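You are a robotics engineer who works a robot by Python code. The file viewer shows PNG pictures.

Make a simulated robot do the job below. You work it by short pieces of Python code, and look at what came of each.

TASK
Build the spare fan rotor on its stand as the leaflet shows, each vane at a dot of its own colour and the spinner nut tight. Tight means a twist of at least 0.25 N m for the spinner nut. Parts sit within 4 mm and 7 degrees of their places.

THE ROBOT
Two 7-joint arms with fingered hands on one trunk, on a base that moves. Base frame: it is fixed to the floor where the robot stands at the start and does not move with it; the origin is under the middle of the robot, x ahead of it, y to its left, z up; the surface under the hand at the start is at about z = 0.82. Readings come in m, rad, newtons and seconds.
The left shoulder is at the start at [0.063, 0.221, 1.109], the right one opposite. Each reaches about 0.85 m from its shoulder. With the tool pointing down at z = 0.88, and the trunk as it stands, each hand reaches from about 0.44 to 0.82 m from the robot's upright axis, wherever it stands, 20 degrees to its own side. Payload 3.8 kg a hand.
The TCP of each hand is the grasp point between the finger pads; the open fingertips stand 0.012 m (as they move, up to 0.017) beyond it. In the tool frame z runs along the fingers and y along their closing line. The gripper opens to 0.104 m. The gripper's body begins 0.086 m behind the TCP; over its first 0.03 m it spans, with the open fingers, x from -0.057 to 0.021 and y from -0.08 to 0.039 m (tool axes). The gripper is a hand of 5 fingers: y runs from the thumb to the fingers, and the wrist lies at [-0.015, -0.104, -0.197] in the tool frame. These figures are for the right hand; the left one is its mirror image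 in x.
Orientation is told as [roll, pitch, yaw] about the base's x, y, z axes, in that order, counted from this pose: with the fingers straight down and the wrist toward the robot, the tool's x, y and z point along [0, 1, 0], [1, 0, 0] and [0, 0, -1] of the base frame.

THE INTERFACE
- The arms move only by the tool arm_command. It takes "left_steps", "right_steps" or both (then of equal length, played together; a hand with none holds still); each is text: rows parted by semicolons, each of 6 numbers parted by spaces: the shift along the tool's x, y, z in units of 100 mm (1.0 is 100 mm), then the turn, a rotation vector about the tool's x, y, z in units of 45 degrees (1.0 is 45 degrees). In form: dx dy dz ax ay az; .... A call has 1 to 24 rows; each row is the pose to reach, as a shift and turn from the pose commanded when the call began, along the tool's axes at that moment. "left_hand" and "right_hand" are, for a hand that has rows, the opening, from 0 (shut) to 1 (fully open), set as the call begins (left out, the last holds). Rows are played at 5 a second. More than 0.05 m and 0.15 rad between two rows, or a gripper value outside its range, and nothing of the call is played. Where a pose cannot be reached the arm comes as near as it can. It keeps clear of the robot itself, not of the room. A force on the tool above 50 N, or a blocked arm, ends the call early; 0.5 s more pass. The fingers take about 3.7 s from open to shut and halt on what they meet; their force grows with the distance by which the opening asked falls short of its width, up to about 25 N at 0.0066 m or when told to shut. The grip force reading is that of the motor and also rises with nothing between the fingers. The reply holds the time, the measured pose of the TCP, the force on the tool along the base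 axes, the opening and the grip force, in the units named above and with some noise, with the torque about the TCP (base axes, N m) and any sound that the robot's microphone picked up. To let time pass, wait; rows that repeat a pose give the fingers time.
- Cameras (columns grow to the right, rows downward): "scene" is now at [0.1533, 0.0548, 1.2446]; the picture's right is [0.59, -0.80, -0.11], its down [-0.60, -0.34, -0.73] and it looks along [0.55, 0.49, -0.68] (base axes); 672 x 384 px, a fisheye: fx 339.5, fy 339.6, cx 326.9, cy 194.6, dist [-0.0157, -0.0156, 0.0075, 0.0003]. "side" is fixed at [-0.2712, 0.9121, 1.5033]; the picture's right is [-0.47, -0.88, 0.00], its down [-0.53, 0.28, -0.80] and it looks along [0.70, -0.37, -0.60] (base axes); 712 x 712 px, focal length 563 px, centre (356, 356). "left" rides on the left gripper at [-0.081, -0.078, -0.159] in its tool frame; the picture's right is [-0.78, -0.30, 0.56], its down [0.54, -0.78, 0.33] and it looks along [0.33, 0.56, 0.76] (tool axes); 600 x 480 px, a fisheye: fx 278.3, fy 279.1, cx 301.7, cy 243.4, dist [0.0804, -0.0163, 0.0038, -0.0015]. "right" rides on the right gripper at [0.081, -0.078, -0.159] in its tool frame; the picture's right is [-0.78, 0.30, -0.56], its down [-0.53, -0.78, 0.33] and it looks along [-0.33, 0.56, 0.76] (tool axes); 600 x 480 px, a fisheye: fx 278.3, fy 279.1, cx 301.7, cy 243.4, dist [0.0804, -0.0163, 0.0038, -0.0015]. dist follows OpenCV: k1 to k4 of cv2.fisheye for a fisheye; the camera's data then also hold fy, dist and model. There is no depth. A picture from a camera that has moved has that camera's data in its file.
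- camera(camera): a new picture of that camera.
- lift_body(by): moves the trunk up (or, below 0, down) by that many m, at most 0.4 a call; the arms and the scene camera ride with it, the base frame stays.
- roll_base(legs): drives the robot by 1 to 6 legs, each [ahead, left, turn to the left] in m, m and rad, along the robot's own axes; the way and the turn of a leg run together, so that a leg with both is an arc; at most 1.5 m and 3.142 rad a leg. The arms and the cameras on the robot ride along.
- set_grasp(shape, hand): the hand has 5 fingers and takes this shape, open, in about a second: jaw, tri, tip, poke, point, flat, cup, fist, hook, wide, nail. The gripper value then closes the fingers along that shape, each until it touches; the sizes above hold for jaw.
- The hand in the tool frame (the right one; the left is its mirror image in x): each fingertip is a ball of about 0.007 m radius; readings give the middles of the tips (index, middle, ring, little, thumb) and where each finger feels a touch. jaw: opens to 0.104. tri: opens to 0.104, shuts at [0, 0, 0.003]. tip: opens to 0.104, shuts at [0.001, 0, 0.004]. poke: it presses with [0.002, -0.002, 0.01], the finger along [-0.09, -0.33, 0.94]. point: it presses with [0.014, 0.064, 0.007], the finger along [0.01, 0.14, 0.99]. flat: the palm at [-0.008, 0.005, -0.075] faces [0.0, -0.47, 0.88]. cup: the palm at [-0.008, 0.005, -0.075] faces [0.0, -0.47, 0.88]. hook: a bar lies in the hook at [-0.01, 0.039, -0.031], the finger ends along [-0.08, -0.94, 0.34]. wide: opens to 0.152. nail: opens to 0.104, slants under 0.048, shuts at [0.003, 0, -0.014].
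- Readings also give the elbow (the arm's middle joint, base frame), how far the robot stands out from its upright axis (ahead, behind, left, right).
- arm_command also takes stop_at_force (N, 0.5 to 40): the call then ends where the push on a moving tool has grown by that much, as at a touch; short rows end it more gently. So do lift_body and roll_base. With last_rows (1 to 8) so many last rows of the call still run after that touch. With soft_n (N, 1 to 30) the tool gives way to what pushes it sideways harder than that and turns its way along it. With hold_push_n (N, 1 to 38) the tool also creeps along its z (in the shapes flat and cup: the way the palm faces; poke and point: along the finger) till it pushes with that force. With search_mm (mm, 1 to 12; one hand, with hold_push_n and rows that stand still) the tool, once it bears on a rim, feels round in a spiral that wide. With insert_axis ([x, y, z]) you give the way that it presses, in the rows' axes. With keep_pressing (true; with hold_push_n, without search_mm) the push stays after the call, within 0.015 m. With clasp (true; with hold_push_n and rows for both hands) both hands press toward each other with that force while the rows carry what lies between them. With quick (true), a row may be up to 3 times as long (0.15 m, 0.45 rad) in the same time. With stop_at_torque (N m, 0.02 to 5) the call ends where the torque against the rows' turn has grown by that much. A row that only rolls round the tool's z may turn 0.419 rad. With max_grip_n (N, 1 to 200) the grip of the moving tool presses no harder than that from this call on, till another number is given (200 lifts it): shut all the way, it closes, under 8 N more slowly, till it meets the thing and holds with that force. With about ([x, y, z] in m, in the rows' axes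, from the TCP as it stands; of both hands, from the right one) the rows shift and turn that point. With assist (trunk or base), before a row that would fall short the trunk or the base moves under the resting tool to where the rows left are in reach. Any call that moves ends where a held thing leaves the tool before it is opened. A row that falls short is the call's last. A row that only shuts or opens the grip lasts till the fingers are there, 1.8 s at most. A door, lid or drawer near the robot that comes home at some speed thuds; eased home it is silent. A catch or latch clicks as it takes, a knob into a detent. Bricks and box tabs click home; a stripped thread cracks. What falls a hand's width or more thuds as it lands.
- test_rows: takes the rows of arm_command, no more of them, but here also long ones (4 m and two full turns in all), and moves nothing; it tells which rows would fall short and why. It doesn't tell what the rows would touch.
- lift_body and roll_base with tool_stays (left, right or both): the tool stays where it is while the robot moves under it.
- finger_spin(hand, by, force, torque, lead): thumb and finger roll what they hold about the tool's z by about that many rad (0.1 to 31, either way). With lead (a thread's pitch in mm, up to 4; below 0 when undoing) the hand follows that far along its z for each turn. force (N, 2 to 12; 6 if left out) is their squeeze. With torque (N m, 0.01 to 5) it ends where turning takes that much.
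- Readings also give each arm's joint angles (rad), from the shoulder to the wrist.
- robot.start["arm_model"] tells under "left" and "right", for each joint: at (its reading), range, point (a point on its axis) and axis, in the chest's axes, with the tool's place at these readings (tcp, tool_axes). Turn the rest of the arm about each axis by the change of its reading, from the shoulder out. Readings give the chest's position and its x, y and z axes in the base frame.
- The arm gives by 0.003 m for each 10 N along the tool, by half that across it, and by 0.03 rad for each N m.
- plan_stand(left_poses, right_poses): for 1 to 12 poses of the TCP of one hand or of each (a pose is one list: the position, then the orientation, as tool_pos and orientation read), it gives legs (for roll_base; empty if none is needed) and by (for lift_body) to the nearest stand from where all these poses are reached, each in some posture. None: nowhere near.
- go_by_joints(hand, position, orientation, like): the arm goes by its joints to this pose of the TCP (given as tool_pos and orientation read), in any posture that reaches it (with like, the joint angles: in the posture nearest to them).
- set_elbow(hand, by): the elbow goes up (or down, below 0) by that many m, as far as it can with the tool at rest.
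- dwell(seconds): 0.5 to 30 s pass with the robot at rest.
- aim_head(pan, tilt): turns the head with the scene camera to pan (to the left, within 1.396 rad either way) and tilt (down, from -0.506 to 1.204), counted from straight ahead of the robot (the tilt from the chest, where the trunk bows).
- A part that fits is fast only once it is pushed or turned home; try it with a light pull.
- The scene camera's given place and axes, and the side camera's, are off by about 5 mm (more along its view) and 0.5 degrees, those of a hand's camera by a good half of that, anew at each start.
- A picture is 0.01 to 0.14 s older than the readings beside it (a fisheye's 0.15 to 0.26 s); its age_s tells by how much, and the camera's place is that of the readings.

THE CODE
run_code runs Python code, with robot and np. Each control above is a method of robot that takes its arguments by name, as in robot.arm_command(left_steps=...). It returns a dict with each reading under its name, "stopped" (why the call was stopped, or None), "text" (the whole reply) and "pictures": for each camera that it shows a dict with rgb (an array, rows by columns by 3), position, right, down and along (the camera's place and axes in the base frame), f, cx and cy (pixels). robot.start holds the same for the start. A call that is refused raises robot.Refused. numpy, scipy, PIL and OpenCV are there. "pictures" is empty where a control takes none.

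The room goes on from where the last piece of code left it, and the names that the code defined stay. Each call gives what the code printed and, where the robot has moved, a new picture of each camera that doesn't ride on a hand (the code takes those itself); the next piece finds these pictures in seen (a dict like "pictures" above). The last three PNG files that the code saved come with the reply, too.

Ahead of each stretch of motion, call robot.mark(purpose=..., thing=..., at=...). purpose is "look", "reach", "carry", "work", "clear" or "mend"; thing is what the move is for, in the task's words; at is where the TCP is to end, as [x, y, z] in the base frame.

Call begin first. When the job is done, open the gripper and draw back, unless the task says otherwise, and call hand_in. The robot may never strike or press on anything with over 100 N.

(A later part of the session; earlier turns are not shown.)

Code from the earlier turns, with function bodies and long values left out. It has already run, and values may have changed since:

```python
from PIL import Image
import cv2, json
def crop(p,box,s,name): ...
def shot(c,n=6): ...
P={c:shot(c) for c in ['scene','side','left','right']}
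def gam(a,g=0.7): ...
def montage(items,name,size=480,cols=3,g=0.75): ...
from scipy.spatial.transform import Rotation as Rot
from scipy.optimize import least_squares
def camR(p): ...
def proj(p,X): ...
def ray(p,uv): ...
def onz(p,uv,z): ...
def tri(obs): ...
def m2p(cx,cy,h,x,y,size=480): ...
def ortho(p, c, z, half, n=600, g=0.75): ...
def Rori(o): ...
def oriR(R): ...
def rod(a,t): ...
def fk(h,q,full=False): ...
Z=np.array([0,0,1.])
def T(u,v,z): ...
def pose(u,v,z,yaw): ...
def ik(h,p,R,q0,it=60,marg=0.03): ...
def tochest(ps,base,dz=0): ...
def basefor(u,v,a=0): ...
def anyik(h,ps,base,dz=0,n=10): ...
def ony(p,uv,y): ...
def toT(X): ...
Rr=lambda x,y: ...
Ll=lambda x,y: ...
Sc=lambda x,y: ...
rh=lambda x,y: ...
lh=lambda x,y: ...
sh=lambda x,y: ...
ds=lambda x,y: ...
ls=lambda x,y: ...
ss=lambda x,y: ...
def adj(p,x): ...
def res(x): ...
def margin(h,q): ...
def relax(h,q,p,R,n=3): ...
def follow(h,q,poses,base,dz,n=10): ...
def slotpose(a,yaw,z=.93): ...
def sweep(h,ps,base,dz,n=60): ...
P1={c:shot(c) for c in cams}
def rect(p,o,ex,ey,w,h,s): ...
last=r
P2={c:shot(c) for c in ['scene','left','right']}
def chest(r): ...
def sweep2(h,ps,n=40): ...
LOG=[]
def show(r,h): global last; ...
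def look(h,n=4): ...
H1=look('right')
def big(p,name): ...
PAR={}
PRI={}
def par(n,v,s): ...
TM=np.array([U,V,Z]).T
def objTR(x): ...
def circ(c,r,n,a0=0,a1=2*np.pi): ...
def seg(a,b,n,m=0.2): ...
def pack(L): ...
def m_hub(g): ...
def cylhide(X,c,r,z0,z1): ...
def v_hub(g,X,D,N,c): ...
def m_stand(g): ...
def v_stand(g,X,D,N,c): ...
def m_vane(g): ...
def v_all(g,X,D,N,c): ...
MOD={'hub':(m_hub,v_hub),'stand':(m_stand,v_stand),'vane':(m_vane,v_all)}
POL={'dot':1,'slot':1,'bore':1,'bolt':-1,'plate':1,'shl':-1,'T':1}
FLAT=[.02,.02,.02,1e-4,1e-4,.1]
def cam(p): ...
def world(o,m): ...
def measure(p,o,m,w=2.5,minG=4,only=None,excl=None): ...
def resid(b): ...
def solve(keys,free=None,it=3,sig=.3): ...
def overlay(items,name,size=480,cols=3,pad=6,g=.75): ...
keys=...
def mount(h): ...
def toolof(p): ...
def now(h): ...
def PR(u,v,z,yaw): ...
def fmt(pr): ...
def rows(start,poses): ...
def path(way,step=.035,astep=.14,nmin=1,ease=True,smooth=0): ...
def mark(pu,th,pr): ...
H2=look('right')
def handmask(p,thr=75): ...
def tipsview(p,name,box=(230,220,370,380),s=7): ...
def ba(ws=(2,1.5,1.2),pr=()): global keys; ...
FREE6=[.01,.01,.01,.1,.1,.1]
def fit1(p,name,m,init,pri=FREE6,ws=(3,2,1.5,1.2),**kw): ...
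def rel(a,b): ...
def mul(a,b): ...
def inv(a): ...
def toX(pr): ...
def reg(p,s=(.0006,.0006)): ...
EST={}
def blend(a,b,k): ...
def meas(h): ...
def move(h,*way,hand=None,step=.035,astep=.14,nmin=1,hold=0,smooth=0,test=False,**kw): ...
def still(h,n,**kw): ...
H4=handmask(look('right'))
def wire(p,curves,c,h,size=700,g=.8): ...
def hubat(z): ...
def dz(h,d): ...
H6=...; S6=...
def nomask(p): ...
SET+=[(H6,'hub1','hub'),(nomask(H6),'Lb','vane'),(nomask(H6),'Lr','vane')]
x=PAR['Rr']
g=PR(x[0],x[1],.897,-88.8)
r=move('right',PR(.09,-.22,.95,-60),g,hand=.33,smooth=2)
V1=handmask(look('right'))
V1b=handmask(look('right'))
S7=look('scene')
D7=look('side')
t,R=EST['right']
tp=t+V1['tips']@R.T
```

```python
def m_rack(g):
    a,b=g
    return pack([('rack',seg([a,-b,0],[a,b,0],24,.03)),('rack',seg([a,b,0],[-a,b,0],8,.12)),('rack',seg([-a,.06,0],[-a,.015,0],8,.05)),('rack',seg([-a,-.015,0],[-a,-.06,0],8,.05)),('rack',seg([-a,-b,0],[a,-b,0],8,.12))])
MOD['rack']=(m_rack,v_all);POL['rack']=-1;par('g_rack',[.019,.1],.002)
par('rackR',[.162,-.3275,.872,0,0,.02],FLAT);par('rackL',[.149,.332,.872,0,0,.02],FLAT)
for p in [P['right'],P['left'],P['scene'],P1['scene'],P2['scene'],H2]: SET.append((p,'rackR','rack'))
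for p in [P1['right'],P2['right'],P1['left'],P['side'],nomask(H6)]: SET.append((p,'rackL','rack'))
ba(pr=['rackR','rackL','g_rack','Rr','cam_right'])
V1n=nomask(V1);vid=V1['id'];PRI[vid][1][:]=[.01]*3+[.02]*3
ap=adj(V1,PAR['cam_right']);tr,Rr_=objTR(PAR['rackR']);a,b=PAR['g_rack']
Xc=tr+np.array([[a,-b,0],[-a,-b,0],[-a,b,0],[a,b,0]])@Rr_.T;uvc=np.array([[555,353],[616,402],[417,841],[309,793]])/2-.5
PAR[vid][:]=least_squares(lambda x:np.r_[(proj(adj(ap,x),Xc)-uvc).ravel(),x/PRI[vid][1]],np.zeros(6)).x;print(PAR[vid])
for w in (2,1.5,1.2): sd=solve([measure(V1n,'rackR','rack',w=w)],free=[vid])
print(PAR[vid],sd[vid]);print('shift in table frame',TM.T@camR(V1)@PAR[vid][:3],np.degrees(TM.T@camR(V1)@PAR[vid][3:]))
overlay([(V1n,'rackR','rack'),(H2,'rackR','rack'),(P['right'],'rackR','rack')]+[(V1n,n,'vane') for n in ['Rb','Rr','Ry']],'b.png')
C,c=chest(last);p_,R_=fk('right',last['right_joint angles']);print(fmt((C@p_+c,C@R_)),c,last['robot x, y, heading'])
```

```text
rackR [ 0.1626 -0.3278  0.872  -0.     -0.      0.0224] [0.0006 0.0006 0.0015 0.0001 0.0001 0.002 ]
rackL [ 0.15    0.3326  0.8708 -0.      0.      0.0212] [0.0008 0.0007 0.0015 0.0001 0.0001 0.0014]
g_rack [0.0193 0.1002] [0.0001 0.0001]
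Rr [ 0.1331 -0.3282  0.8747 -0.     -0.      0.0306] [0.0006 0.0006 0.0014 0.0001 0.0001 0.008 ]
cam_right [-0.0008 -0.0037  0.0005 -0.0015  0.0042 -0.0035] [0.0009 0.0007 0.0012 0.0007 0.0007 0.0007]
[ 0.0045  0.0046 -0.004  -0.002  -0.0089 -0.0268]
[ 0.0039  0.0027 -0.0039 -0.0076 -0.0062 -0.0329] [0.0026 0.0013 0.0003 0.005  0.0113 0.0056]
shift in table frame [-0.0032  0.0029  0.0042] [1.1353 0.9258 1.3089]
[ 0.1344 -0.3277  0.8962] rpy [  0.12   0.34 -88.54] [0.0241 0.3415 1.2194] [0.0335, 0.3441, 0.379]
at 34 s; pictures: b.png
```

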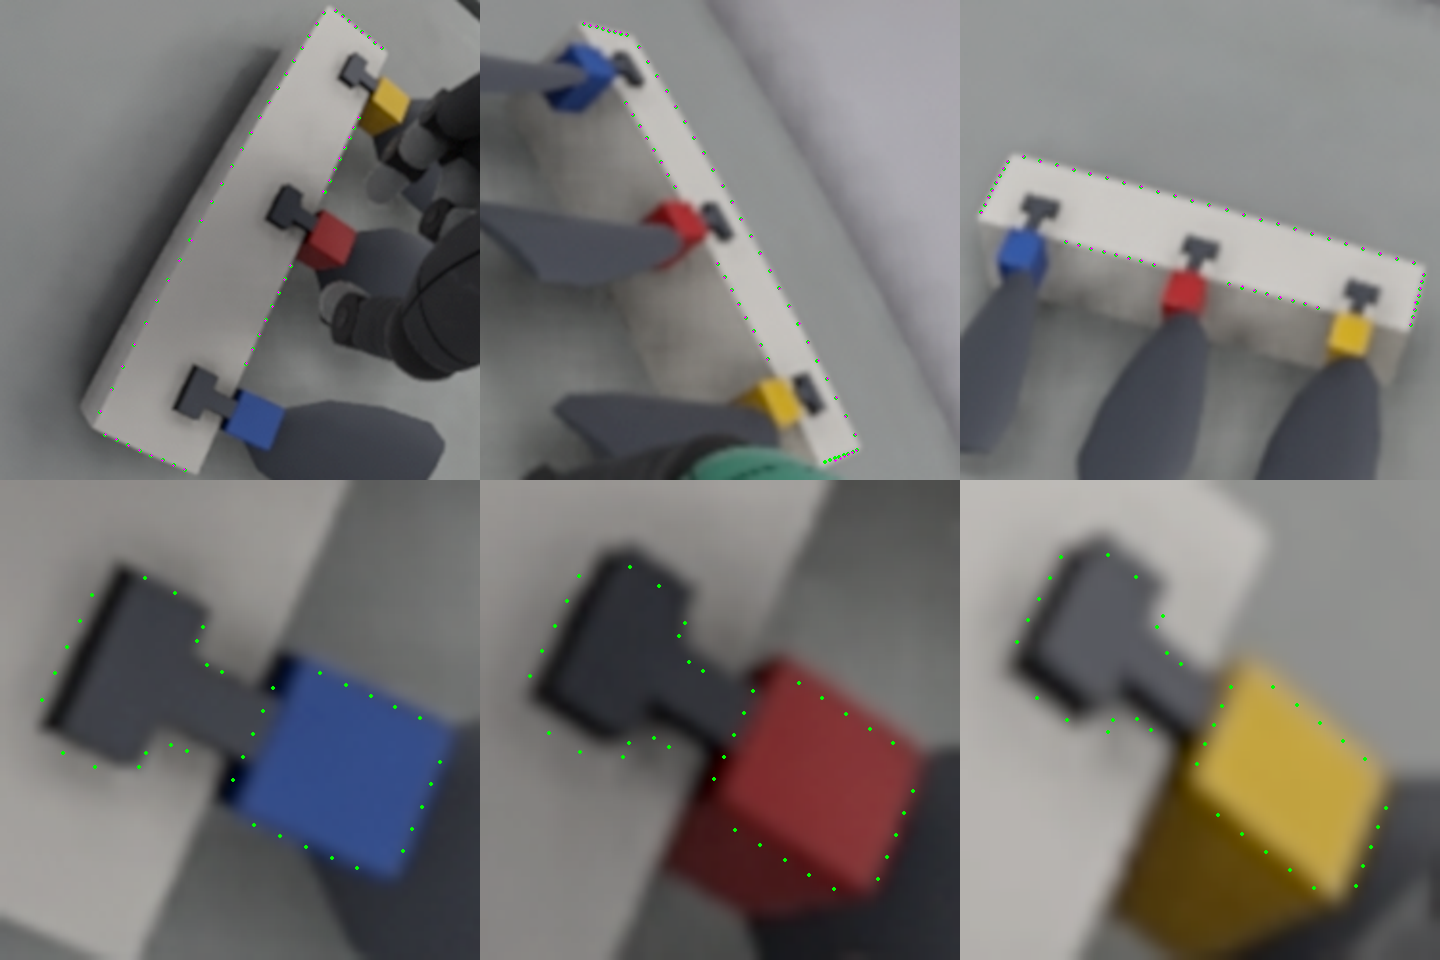

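```python
for p in (H1,H2,H4): PRI[p['id']][1][:]=[.002]*3+[.003]*3
r=robot.dwell(seconds=.5);show(r,'right');m=meas('right');print(fmt(m));EST['right']=blend(EST['right'],m,.4)
V1=handmask(look('right'));V1n=nomask(V1);vid=V1['id'];PRI[vid][1][:]=[.005]*3+[.01]*3
for w in (4,2,1.5,1.2): sd=solve([measure(V1n,'rackR','rack',w=w)],free=[vid])
print(PAR[vid],sd[vid]);PRI[vid][1][:]=.0006
S7=look('scene');SET+=[(V1n,'rackR','rack'),(S7,'hub1','hub'),(S7,'rackL','rack')]
ba(pr=['rackR','hub1','stand','cam_right',vid,H4['id'],H2['id']])
overlay([(V1n,n,'vane') for n in ['Rb','Rr','Ry']],'b.png')
```

```text
t 34.6 stopped: None | T [ 0.1328 -0.3285  0.8967] rp [0.001, 0.003] yaw -88.33 F [0.7, 0.0, 0.3] M [0.0, 0.0, -0.01] open 0.0325 grip 0.0
   > left_mean force: [0.45, 0.39, 0.29]
   > right_mean force: [-0.25, -0.08, -0.05]
[ 0.1335 -0.3291  0.8957] rpy [  0.19   0.14 -88.48]
[ 0.0011 -0.0033 -0.0007 -0.0153  0.0016 -0.0119] [0.0017 0.0012 0.0002 0.0045 0.0072 0.0038]
rackR [ 0.1624 -0.3288  0.8708 -0.     -0.      0.0196] [0.0005 0.0005 0.0014 0.0001 0.0001 0.0014]
hub1 [ 0.0003 -0.0014  0.9209  0.0033 -0.0005  1.5635] [0.0006 0.0005 0.0015 0.0033 0.0029 0.0018]
stand [-0.0001 -0.0015  0.8899  0.     -0.      0.0192] [0.0005 0.0005 0.0014 0.0001 0.0001 0.0015]
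cam_right [-0.0002 -0.0029  0.0014 -0.0019  0.0042 -0.0033] [0.0009 0.0007 0.0012 0.0009 0.0008 0.0008]
view20 [ 0.0005 -0.0001  0.0001  0.      0.     -0.0002] [0.0005 0.0005 0.0005 0.0006 0.0006 0.0006]
view14 [-0.0011 -0.0002 -0.0009 -0.0003  0.0018  0.0012] [0.0004 0.0005 0.0005 0.0012 0.0013 0.0007]
view12 [-0.0012 -0.0008 -0.0007 -0.0026 -0.0035  0.0002] [0.0006 0.0007 0.0006 0.0012 0.0014 0.0009]
at 35 s; pictures: scene, side, b.png
```

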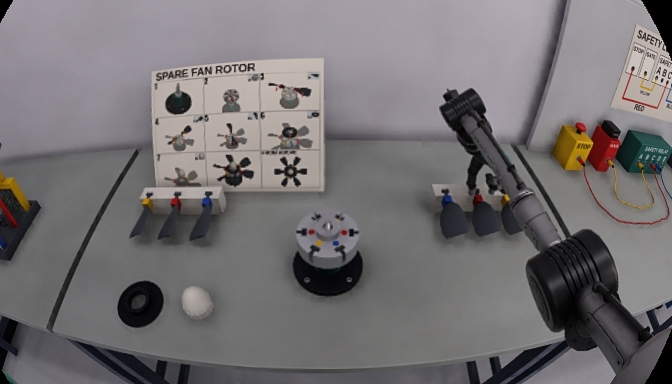

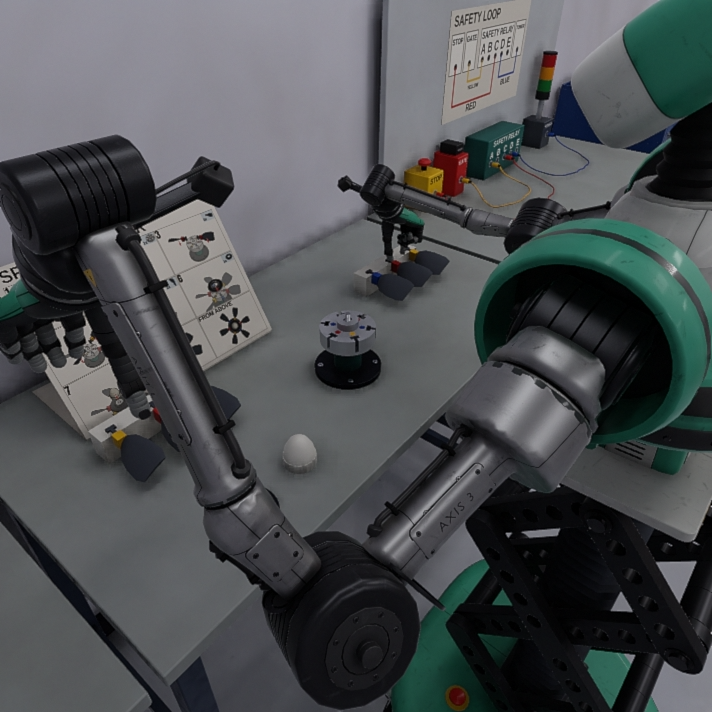

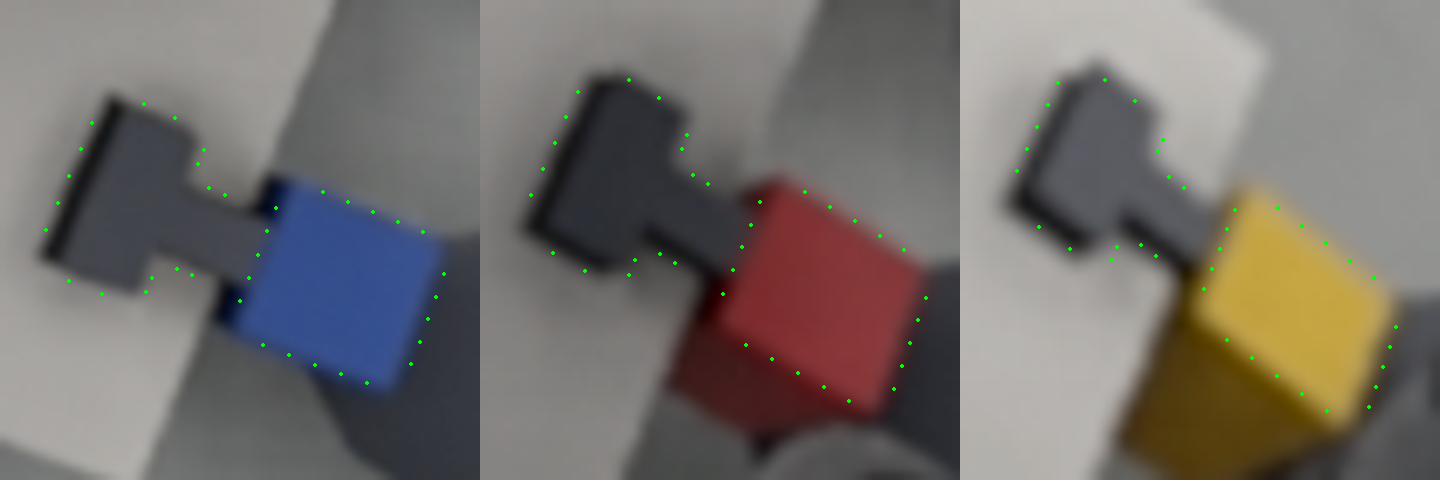

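```python
def boxes(g):
    cl,cw,ch,t1,t2,tw,nw,th=g;return [((-cl,-cw,-ch),(cl,cw,0)),((cl,-nw,-th),(t1,nw,0)),((t1,-tw,-th),(t2,tw,0))]
def m_v3(g):
    cl,cw,ch,t1,t2,tw,nw,th=g
    L=[('ctop',seg([cl,-cw,0],[cl,cw,0],6,.15)),('ctop',seg([cl,cw,0],[-cl,cw,0],6,.15)),('ctop',seg([-cl,cw,0],[-cl,-cw,0],6,.15)),('ctop',seg([-cl,-cw,0],[cl,-cw,0],6,.15))]
    for nm,z in [('Tt',0),('Tb',-th)]:
        L+=[(nm,seg([t2,-tw,z],[t2,tw,z],6,.15)),(nm,seg([t2,tw,z],[t1,tw,z],3,.3)),(nm,seg([t1,-tw,z],[t2,-tw,z],3,.3)),(nm,seg([t1,tw,z],[t1,nw,z],2,.4)),(nm,seg([t1,-nw,z],[t1,-tw,z],2,.4)),
            (nm,seg([t1,nw,z],[cl,nw,z],3,.3)),(nm,seg([cl,-nw,z],[t1,-nw,z],3,.3))]
    for x in (t1,t2):
        for y in (-tw,tw): L.append(('Tv',seg([x,y,0],[x,y,-th],8,.12)))
    for y in (-cw,cw): L.append(('cv',seg([cl,y,0],[cl,y,-ch],6,.15)))
    return pack(L)
def hit(X,c,bx):
    d=c-X;h=np.zeros(len(X),bool)
    for lo,hi in bx:
        a=(np.array(lo)+1e-5-X)/d;b=(np.array(hi)-1e-5-X)/d;t0=np.minimum(a,b).max(1);t1=np.maximum(a,b).min(1);h|=(t1>t0)&(t1>1e-4)
    return h
def v_v3(g,X,D,N,c):
    bx=boxes(g);vis=~hit(X,c,bx);back=hit(X+(X-c)*.3,c,bx)
    return vis&(~back|(N=='ctop'))
MOD['v3']=(m_v3,v_v3);par('g_v3',[.009,.008,.026,.0195,.0265,.0075,.0027,.026],[.001,.001,.002,.001,.001,.001,.001,.003])
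for n in ['Rb','Rr','Ry']:
    par(n+'3',PAR[n],[.01,.01,.01,.01,.02,.1]);SET.append((V1n,n+'3','v3',dict(only=['ctop','Tt'])))
    for p in (P['right'],H1,H2,P['left']): 
        if not(p is H1 and n=='Ry'): SET.append((p,n+'3','v3',dict(only=['ctop'])))
def ba(ws=(2,1.5,1.2),pr=()):
    global keys
    for w in ws:
        keys=[measure(*s[:3],w=w,**(s[3] if len(s)>3 else {})) for s in SET];sd=solve(keys,it=2)
    for n in pr: print(n,PAR[n],sd[n])
SET=[s for s in SET if not(s[2]=='vane' and s[1][0]=='R')]
ba(pr=['Rb3','Rr3','Ry3','g_v3','rackR','cam_right'])
overlay([(V1n,n+'3','v3') for n in ['Rb','Rr','Ry']],'b.png')
print(mount('right')[0],fmt(toolof(V1)),fmt(EST['right']));tipsview(V1,'a.png',box=(240,240,340,360),s=8)
```

```text
Rb3 [ 0.1313 -0.2541  0.8738 -0.002  -0.0386  0.0182] [0.0005 0.0005 0.0014 0.0088 0.0106 0.0056]
Rr3 [ 0.1327 -0.3294  0.8737  0.0036 -0.0337  0.0184] [0.0005 0.0005 0.0014 0.0088 0.0107 0.0096]
Ry3 [ 0.1343 -0.4045  0.8741 -0.0009 -0.0295  0.0072] [0.0005 0.0005 0.0014 0.0088 0.0123 0.0135]
g_v3 [0.009  0.0078 0.026  0.0191 0.0265 0.0083 0.003  0.026 ] [0.0001 0.     0.002  0.0002 0.001  0.0001 0.0002 0.003 ]
rackR [ 0.1624 -0.3288  0.8711 -0.     -0.      0.0196] [0.0005 0.0005 0.0014 0.0001 0.0001 0.0014]
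cam_right [ 0.     -0.003   0.0014 -0.0019  0.0036 -0.0032] [0.0009 0.0007 0.0011 0.0009 0.0009 0.0009]
[ 0.0802 -0.0784 -0.1591] [ 0.1342 -0.3296  0.8947] rpy [  0.18   0.14 -88.47] [ 0.1334 -0.3287  0.8962] rpy [  0.05   0.12 -88.6 ]
at 35 s; pictures: b.png, a.png
```

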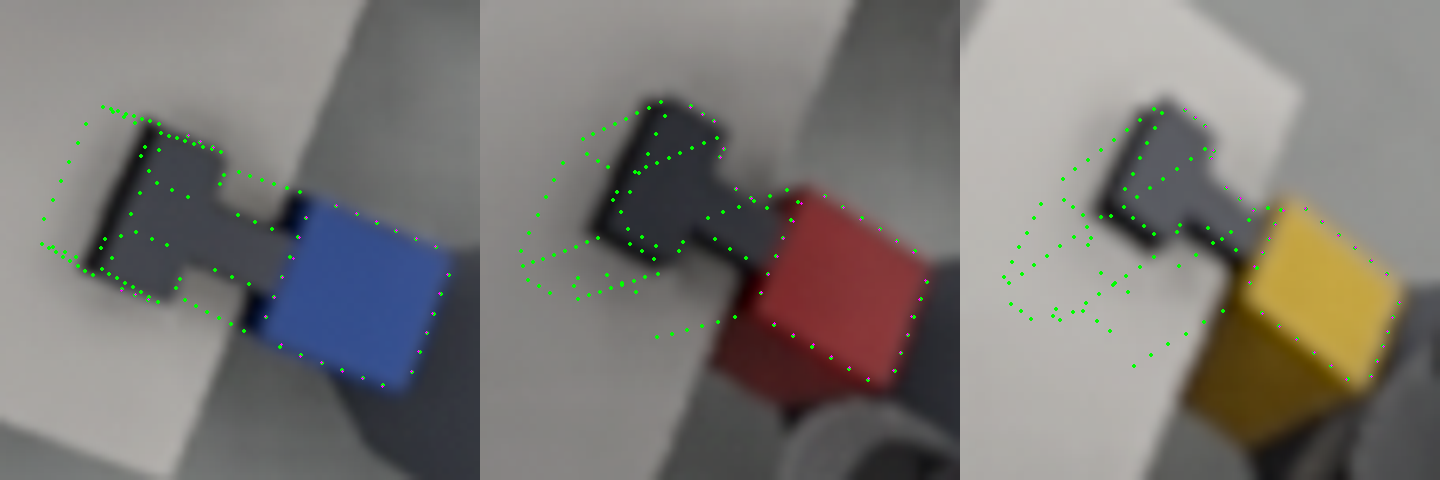

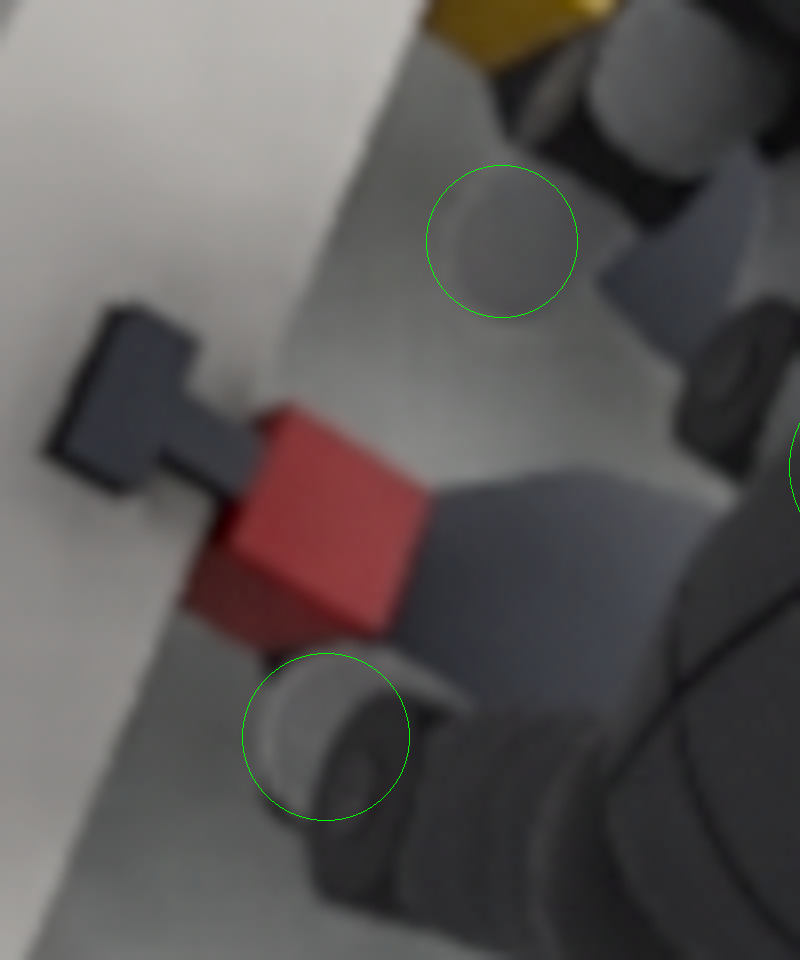

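```python
def tv(p): return toolof(adj(p,PAR[p['id']]))
EST['right']=tv(V1);print(fmt(EST['right']))
x=PAR['Rr3'];g=PR(x[0]-.0005,x[1],x[2]-.0055,-88.9);mark('reach','red vane',g)
r=move('right',g,step=.012,stop_at_force=5)
r=still('right',1,hand=0);print(r['right_fingertips'])
V2=handmask(look('right'));tipsview(V2,'a.png',box=(240,240,340,360),s=8)
```

```text
[ 0.1338 -0.3299  0.8952] rpy [  0.17   0.14 -88.47]
t 36.2 stopped: None | T [ 0.1321 -0.3282  0.8687] rp [-0.008, -0.001] yaw -88.97 F [-0.2, -0.3, -0.7] M [0.01, 0.02, 0.02] open 0.0325 grip 0.0
   > right joints allow a turn about the tool's z of: [0.175, -2.618]
   meas [ 0.1319 -0.3282  0.8687] rpy [ -0.38  -0.09 -88.95]  est [ 0.1321 -0.329   0.8684] rpy [ -0.13  -0.03 -88.92]
t 37.9 stopped: None | T [ 0.132  -0.3284  0.8685] rp [-0.008, -0.001] yaw -88.97 F [-0.4, -0.1, -0.7] M [-0.04, -0.01, 0.02] open 0.0083 grip 25.2
   > left_mean force: [0.13, -0.08, -0.01]
   > right_mean force: [-0.17, 0.04, 0.28]
   > right_touch: [[0.0016, 0.0074, 0.004], -, -, -, [-0.0005, -0.0089, 0.0022]]
   > right joints allow a turn about the tool's z of: [0.175, -2.618]
   meas [ 0.1318 -0.3283  0.8685] rpy [ -0.37  -0.05 -88.96]  est [ 0.132  -0.3287  0.8684] rpy [ -0.22  -0.04 -88.93]
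[[0.001, 0.0117, 0.0033], [-0.009, -0.0026, -0.0525], [-0.0244, -0.0077, -0.0597], [-0.0357, -0.0067, -0.0654], [-0.0005, -0.0131, 0.0029]]
at 38 s; pictures: scene, side, a.png
```

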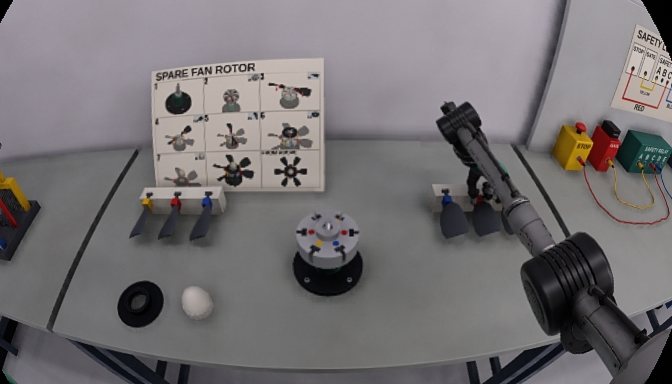

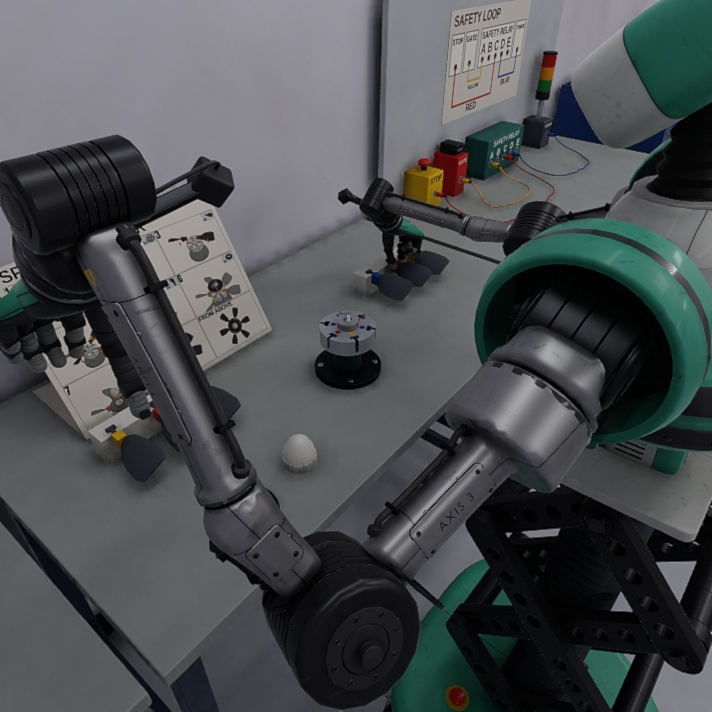

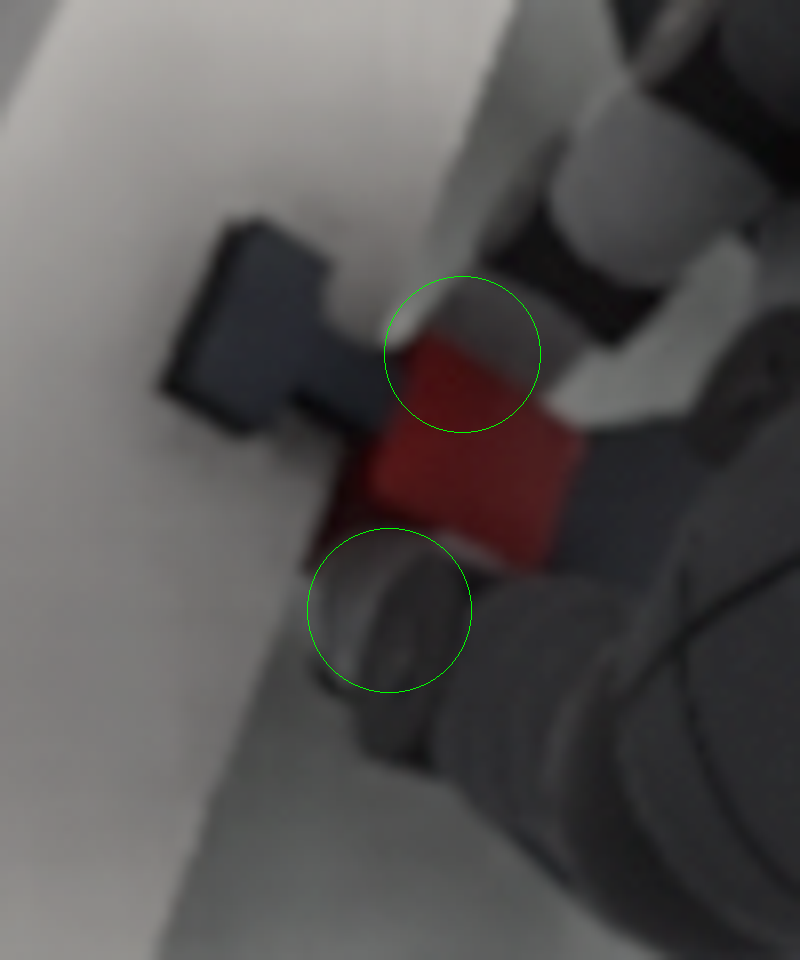

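```python
GV=rel(EST['right'],objTR(PAR['Rr3']))
def slotframe(hub,ang,z):
    x=PAR[hub];k=np.round((np.radians(ang)-x[5])/(np.pi/3));a=x[5]+k*np.pi/3
    rad=(PAR['g_hub'][3]+PAR['g_hub'][4]+PAR['g_v3'][3]+PAR['g_v3'][4])/2
    return objTR(np.array([x[0]+rad*np.cos(a),x[1]+rad*np.sin(a),x[2]+z,0,0,a+np.pi]))
hov=mul(slotframe('hub1',270,.037),inv(GV));print(fmt(hov))
mark('carry','red vane',mul(slotframe('hub1',270,0),inv(GV)))
r=move('right',dz('right',.032),step=.006,stop_at_force=6)
if not r['stopped']:
    mid=blend(EST['right'],hov,.4);mid[0][2]=.955
    r=move('right',mid,hov,smooth=2,hold=2);print(r['right_joint angles'])
V3=handmask(look('right'));big(V3,'a.png');S8=look('scene')
par('vh',toX(mul(toolof(V3),GV)),FREE6)
overlay([(V3,'vh','v3'),(V3,'hub1','hub')],'b.png',size=750,pad=14)
```

```text
[-0.0007 -0.0641  0.9526] rpy [-2.14 -0.24 -0.39]
t 39.8 stopped: None | T [ 0.1331 -0.327   0.8997] rp [-0.008, -0.001] yaw -88.97 F [-0.4, 0.2, -0.2] M [0.0, -0.01, 0.0] open 0.0082 grip 25.3
   > right_touch: [[0.0015, 0.0069, 0.0043], -, -, -, [0.0001, -0.0088, 0.0028]]
   > right joints allow a turn about the tool's z of: [0.349, -2.793]
   meas [ 0.1335 -0.3274  0.9   ] rpy [ -0.21  -0.03 -88.89]  est [ 0.1325 -0.3283  0.9003] rpy [ -0.21  -0.03 -88.92]
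t 42.8 stopped: None | T [-0.0019 -0.0631  0.9535] rp [-0.042, -0.005] yaw -0.27 F [0.4, 0.2, -0.5] M [0.0, 0.05, 0.0] open 0.0082 grip 25.1
   > left_mean force: [0.19, -0.27, -0.22]
   > right_mean force: [-0.23, 0.47, -0.33]
   > right_touch: [[0.0011, 0.0074, 0.0045], -, -, -, [0.0003, -0.0086, 0.0032]]
   > right joints allow a turn about the tool's z of: [0.524, -3.84]
   meas [-0.0017 -0.0642  0.9533] rpy [-2.49 -0.18 -0.24]  est [-0.0011 -0.0641  0.9528] rpy [-2.27 -0.22 -0.34]
[0.707, 0.382, -0.775, 1.993, 0.236, -1.73, 0.824]
at 43 s; pictures: scene, side, a.png, b.png
```

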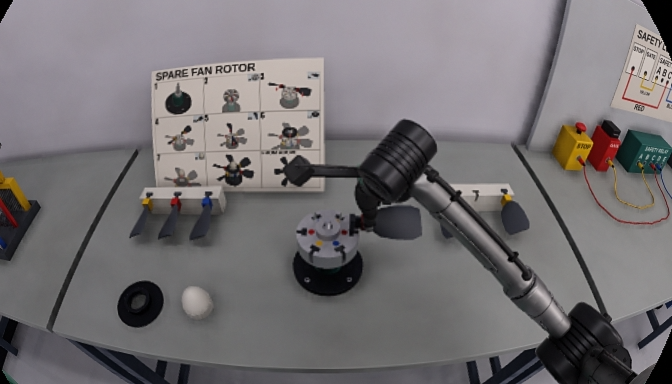

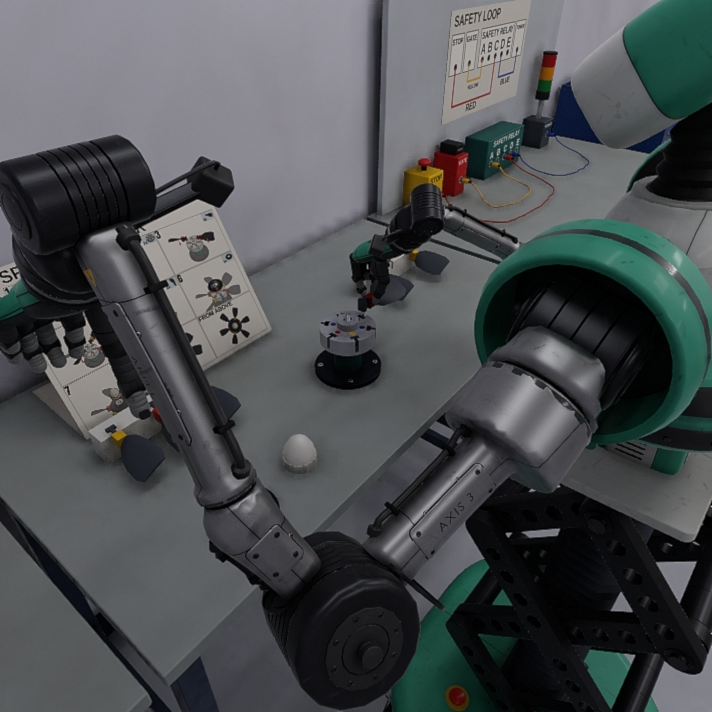

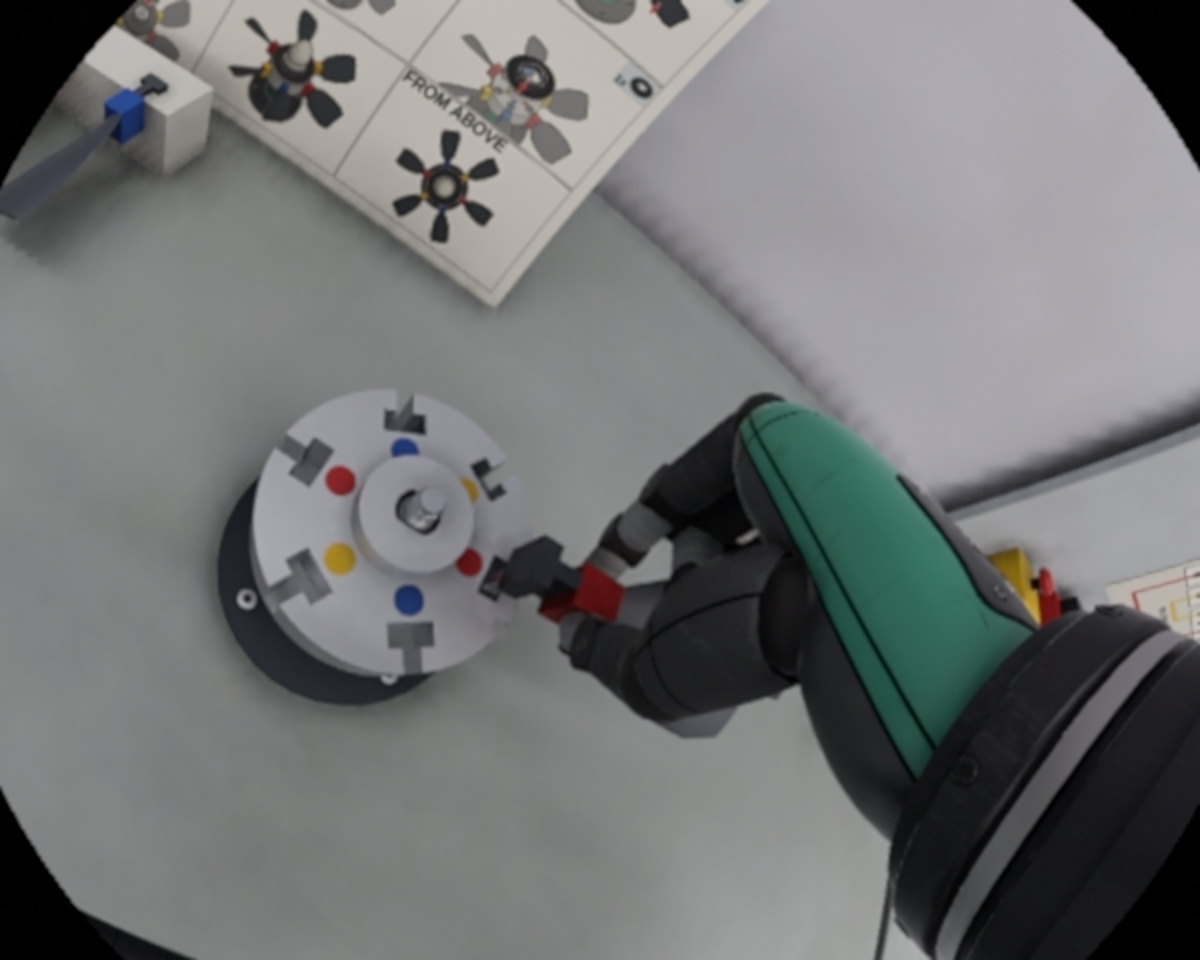

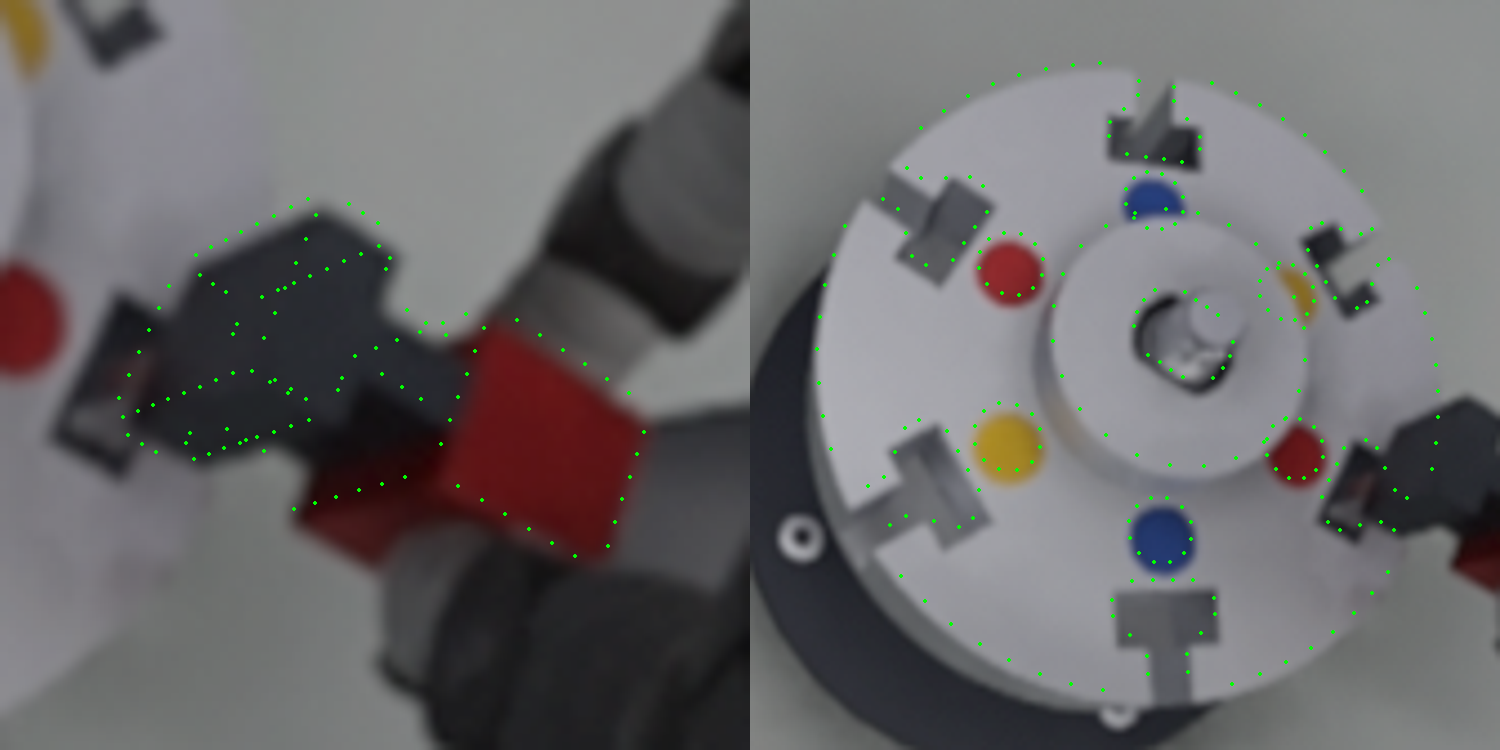

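```python
def maskvane(p,name):
    q=nomask(p);m=p['mask'].copy();uv=proj(cam(p),world(name,'v3')[0])
    k=np.zeros_like(m);cv2.fillConvexPoly(k,cv2.convexHull(uv.round().astype(np.int32)),1);q['mask']=m|cv2.dilate(k,np.ones((7,7),np.uint8));return q
reg(V3);PRI[V3['id']][1][:3]=.001;V3m=maskvane(V3,'vh');V3n=nomask(V3)
for w in (4,2,1.2): solve([measure(V3m,'hub1','hub',w=w,only=['dot','slot','rim'])],free=[V3['id']])
PRI['hub1'][0][3:5]=0;PRI['hub1'][1][3:5]=.0005
SET+=[(V3m,'hub1','hub',dict(only=['dot','slot','rim','boss']))]
ba(ws=(1.5,1.2),pr=['hub1','stand','cam_right',V3['id'],H6['id'],'g_hub'])
print(fmt(tv(V3)),fmt(EST['right']))
x0=toX(mul(tv(V3),GV));print(x0)
par('vh',x0,[.0005]*3+[.02]*3)
POL.update(Tt=0,Tb=0,Tv=0)
ex=lambda X,N,uv:((N=='Tb'))|((N=='Tv')&(X[:,2]<-.019))
for w in (2.5,1.5,1.2): sd=solve([measure(V3n,'vh','v3',w=w,minG=2,excl=ex)],free=['vh'])
print(PAR['vh'],sd['vh'])
def report(name,hub,ang):
    s=slotframe(hub,ang,0);d=rel(s,objTR(PAR[name]));g=PAR['g_v3'];c=np.array([(g[3]+g[4])/2,0,-g[7]])
    print('root foot vs slot (in, side, up) mm',((d[0]+d[1]@c-[c[0],0,0])*1e3).round(2),'deg',np.degrees(Rot.from_matrix(d[1]).as_rotvec()).round(2))
report('vh','hub1',270)
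reg(S8)
for w in (2,1.2): solve([measure(S8,'hub1','hub',w=w,only=['dot','slot','rim']),measure(S8,'stand','stand',w=w,only=['bolt'])],free=[S8['id']])
overlay([(V3n,'vh','v3'),(S8,'vh','v3')],'b.png',size=750,pad=8,g=.55)
Image.fromarray(np.hstack([wire(p,[],world('vh','v3')[0].mean(0),h,750,.5) for p,h in [(V3n,36),(S8,24)]])).save('a.png')
```

```text
hub1 [ 0.0003 -0.0016  0.921   0.     -0.      1.5687] [0.0006 0.0005 0.0014 0.0005 0.0005 0.0014]
stand [-0.0002 -0.0014  0.89    0.      0.      0.0193] [0.0005 0.0005 0.0014 0.0001 0.0001 0.0015]
cam_right [ 0.0001 -0.0031  0.0015 -0.0022  0.0036 -0.003 ] [0.0009 0.0007 0.0011 0.0009 0.0009 0.0009]
view22 [-0.0004 -0.0013  0.0009 -0.0002  0.0001  0.0007] [0.0004 0.0004 0.0005 0.0006 0.0006 0.0006]
view17 [ 0.0004  0.0006  0.0007 -0.0002  0.0003 -0.0003] [0.0004 0.0004 0.0004 0.0006 0.0006 0.0005]
g_hub [0.0272 0.0052 0.0522 0.035  0.0432 0.0081 0.0032 0.0201 0.0141 0.0059 0.0079] [0.0001 0.     0.0001 0.0001 0.0001 0.     0.     0.     0.0001 0.0001 0.0001]
[-0.0002 -0.0646  0.9526] rpy [-2.47 -0.19 -0.29] [-0.0011 -0.0641  0.9528] rpy [-2.27 -0.22 -0.34]
[ 0.0005 -0.0637  0.9578  0.0008  0.0058  1.5656]
[-0.0004 -0.0644  0.9576  0.0006 -0.0091  1.5779] [0.0002 0.0002 0.0004 0.0129 0.0113 0.0089]
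root foot vs slot (in, side, up) mm [-0.69  0.77 10.81] deg [ 0.04 -0.52  0.53]
at 43 s; pictures: b.png, a.png
```

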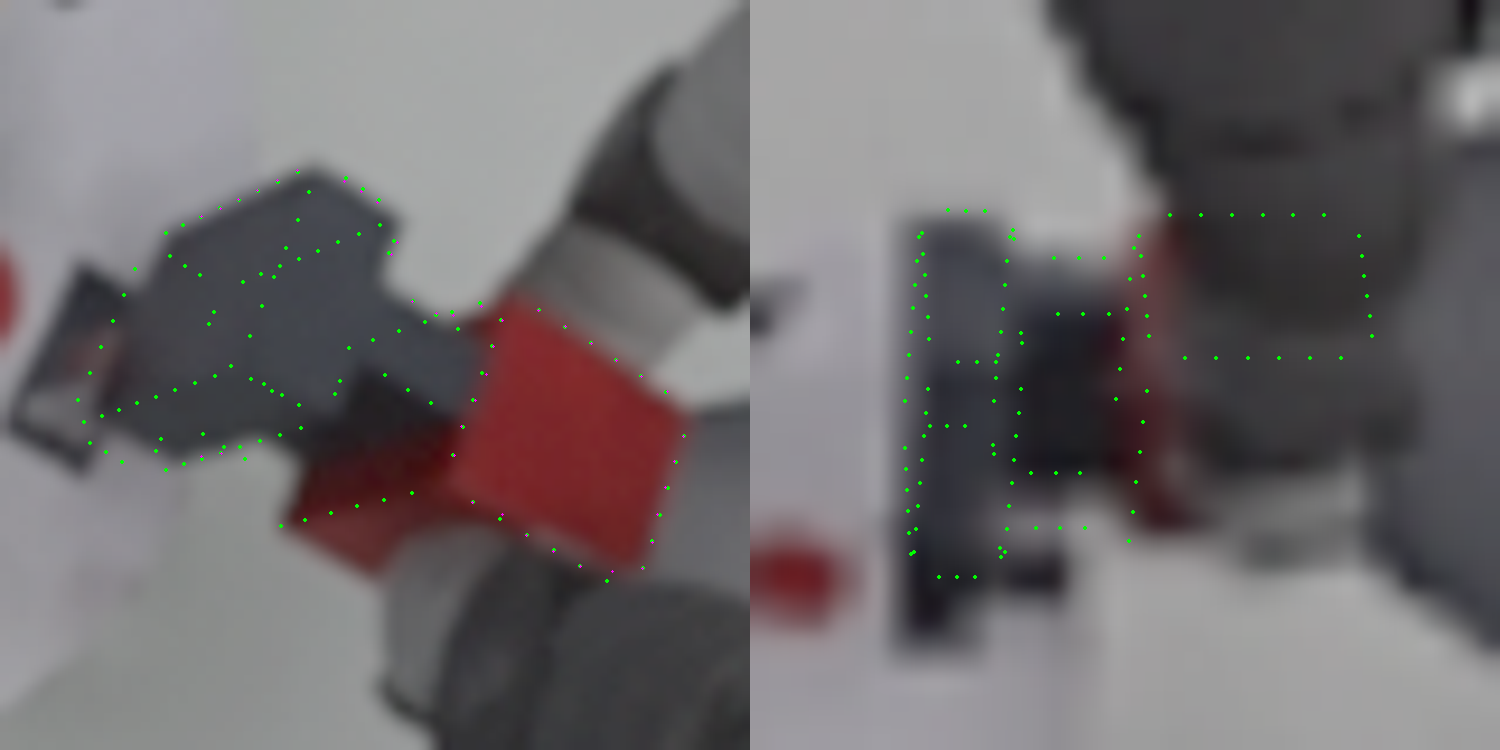

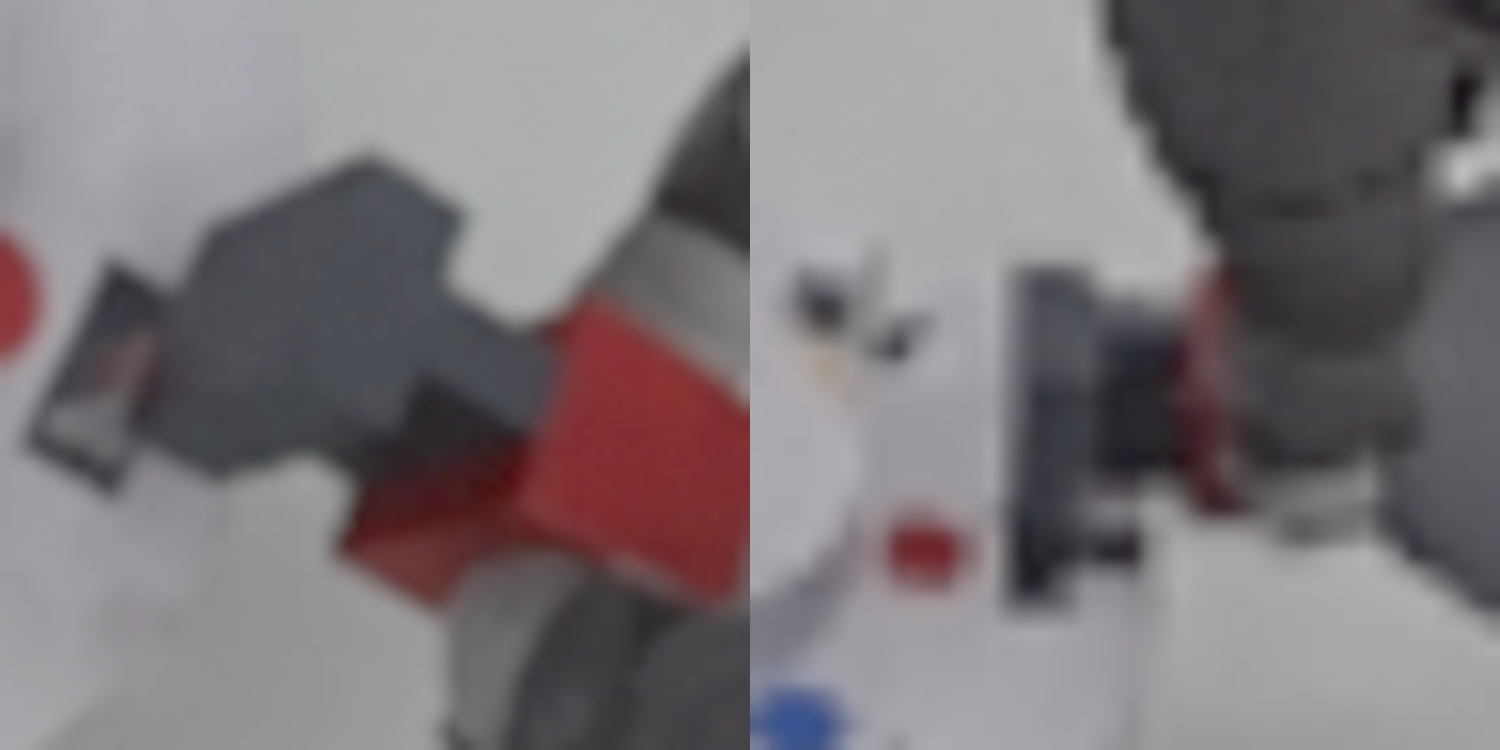

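```python
PAR['g_v3'][7]=PRI['g_v3'][0][7]=.0225
exS=lambda X,N,uv:(N=='ctop')|((N=='Tb'))|((N=='Tv')&(X[:,2]<-.016))
exH=lambda X,N,uv:((N=='Tb')&((X[:,0]<.0195)|((X[:,1]>-.001)&(X[:,1]<.0075))))
for w in (1.5,1.2,1.2):
    kk=[measure(V3n,'vh','v3',w=w,minG=2,excl=exH),measure(S8,'vh','v3',w=w,minG=3,excl=exS)]+[measure(V1n,n+'3','v3',w=w,only=['ctop','Tt']) for n in ['Rb','Rr','Ry']]
    sd=solve(kk,free=['vh','g_v3'])
print(PAR['vh'],PAR['g_v3'],sd['g_v3']);report('vh','hub1',270)
overlay([(V3n,'vh','v3'),(S8,'vh','v3')],'b.png',size=750,pad=8,g=.55)
```

```text
[-0.0005 -0.0643  0.9578 -0.0004 -0.0077  1.5799] [0.0088 0.0078 0.026  0.019  0.0268 0.0082 0.0031 0.0219] [0.0001 0.0001 0.002  0.0001 0.0002 0.0001 0.0001 0.0006]
root foot vs slot (in, side, up) mm [-0.5   0.91 15.07] deg [-0.02 -0.44  0.64]
at 43 s; pictures: b.png
```

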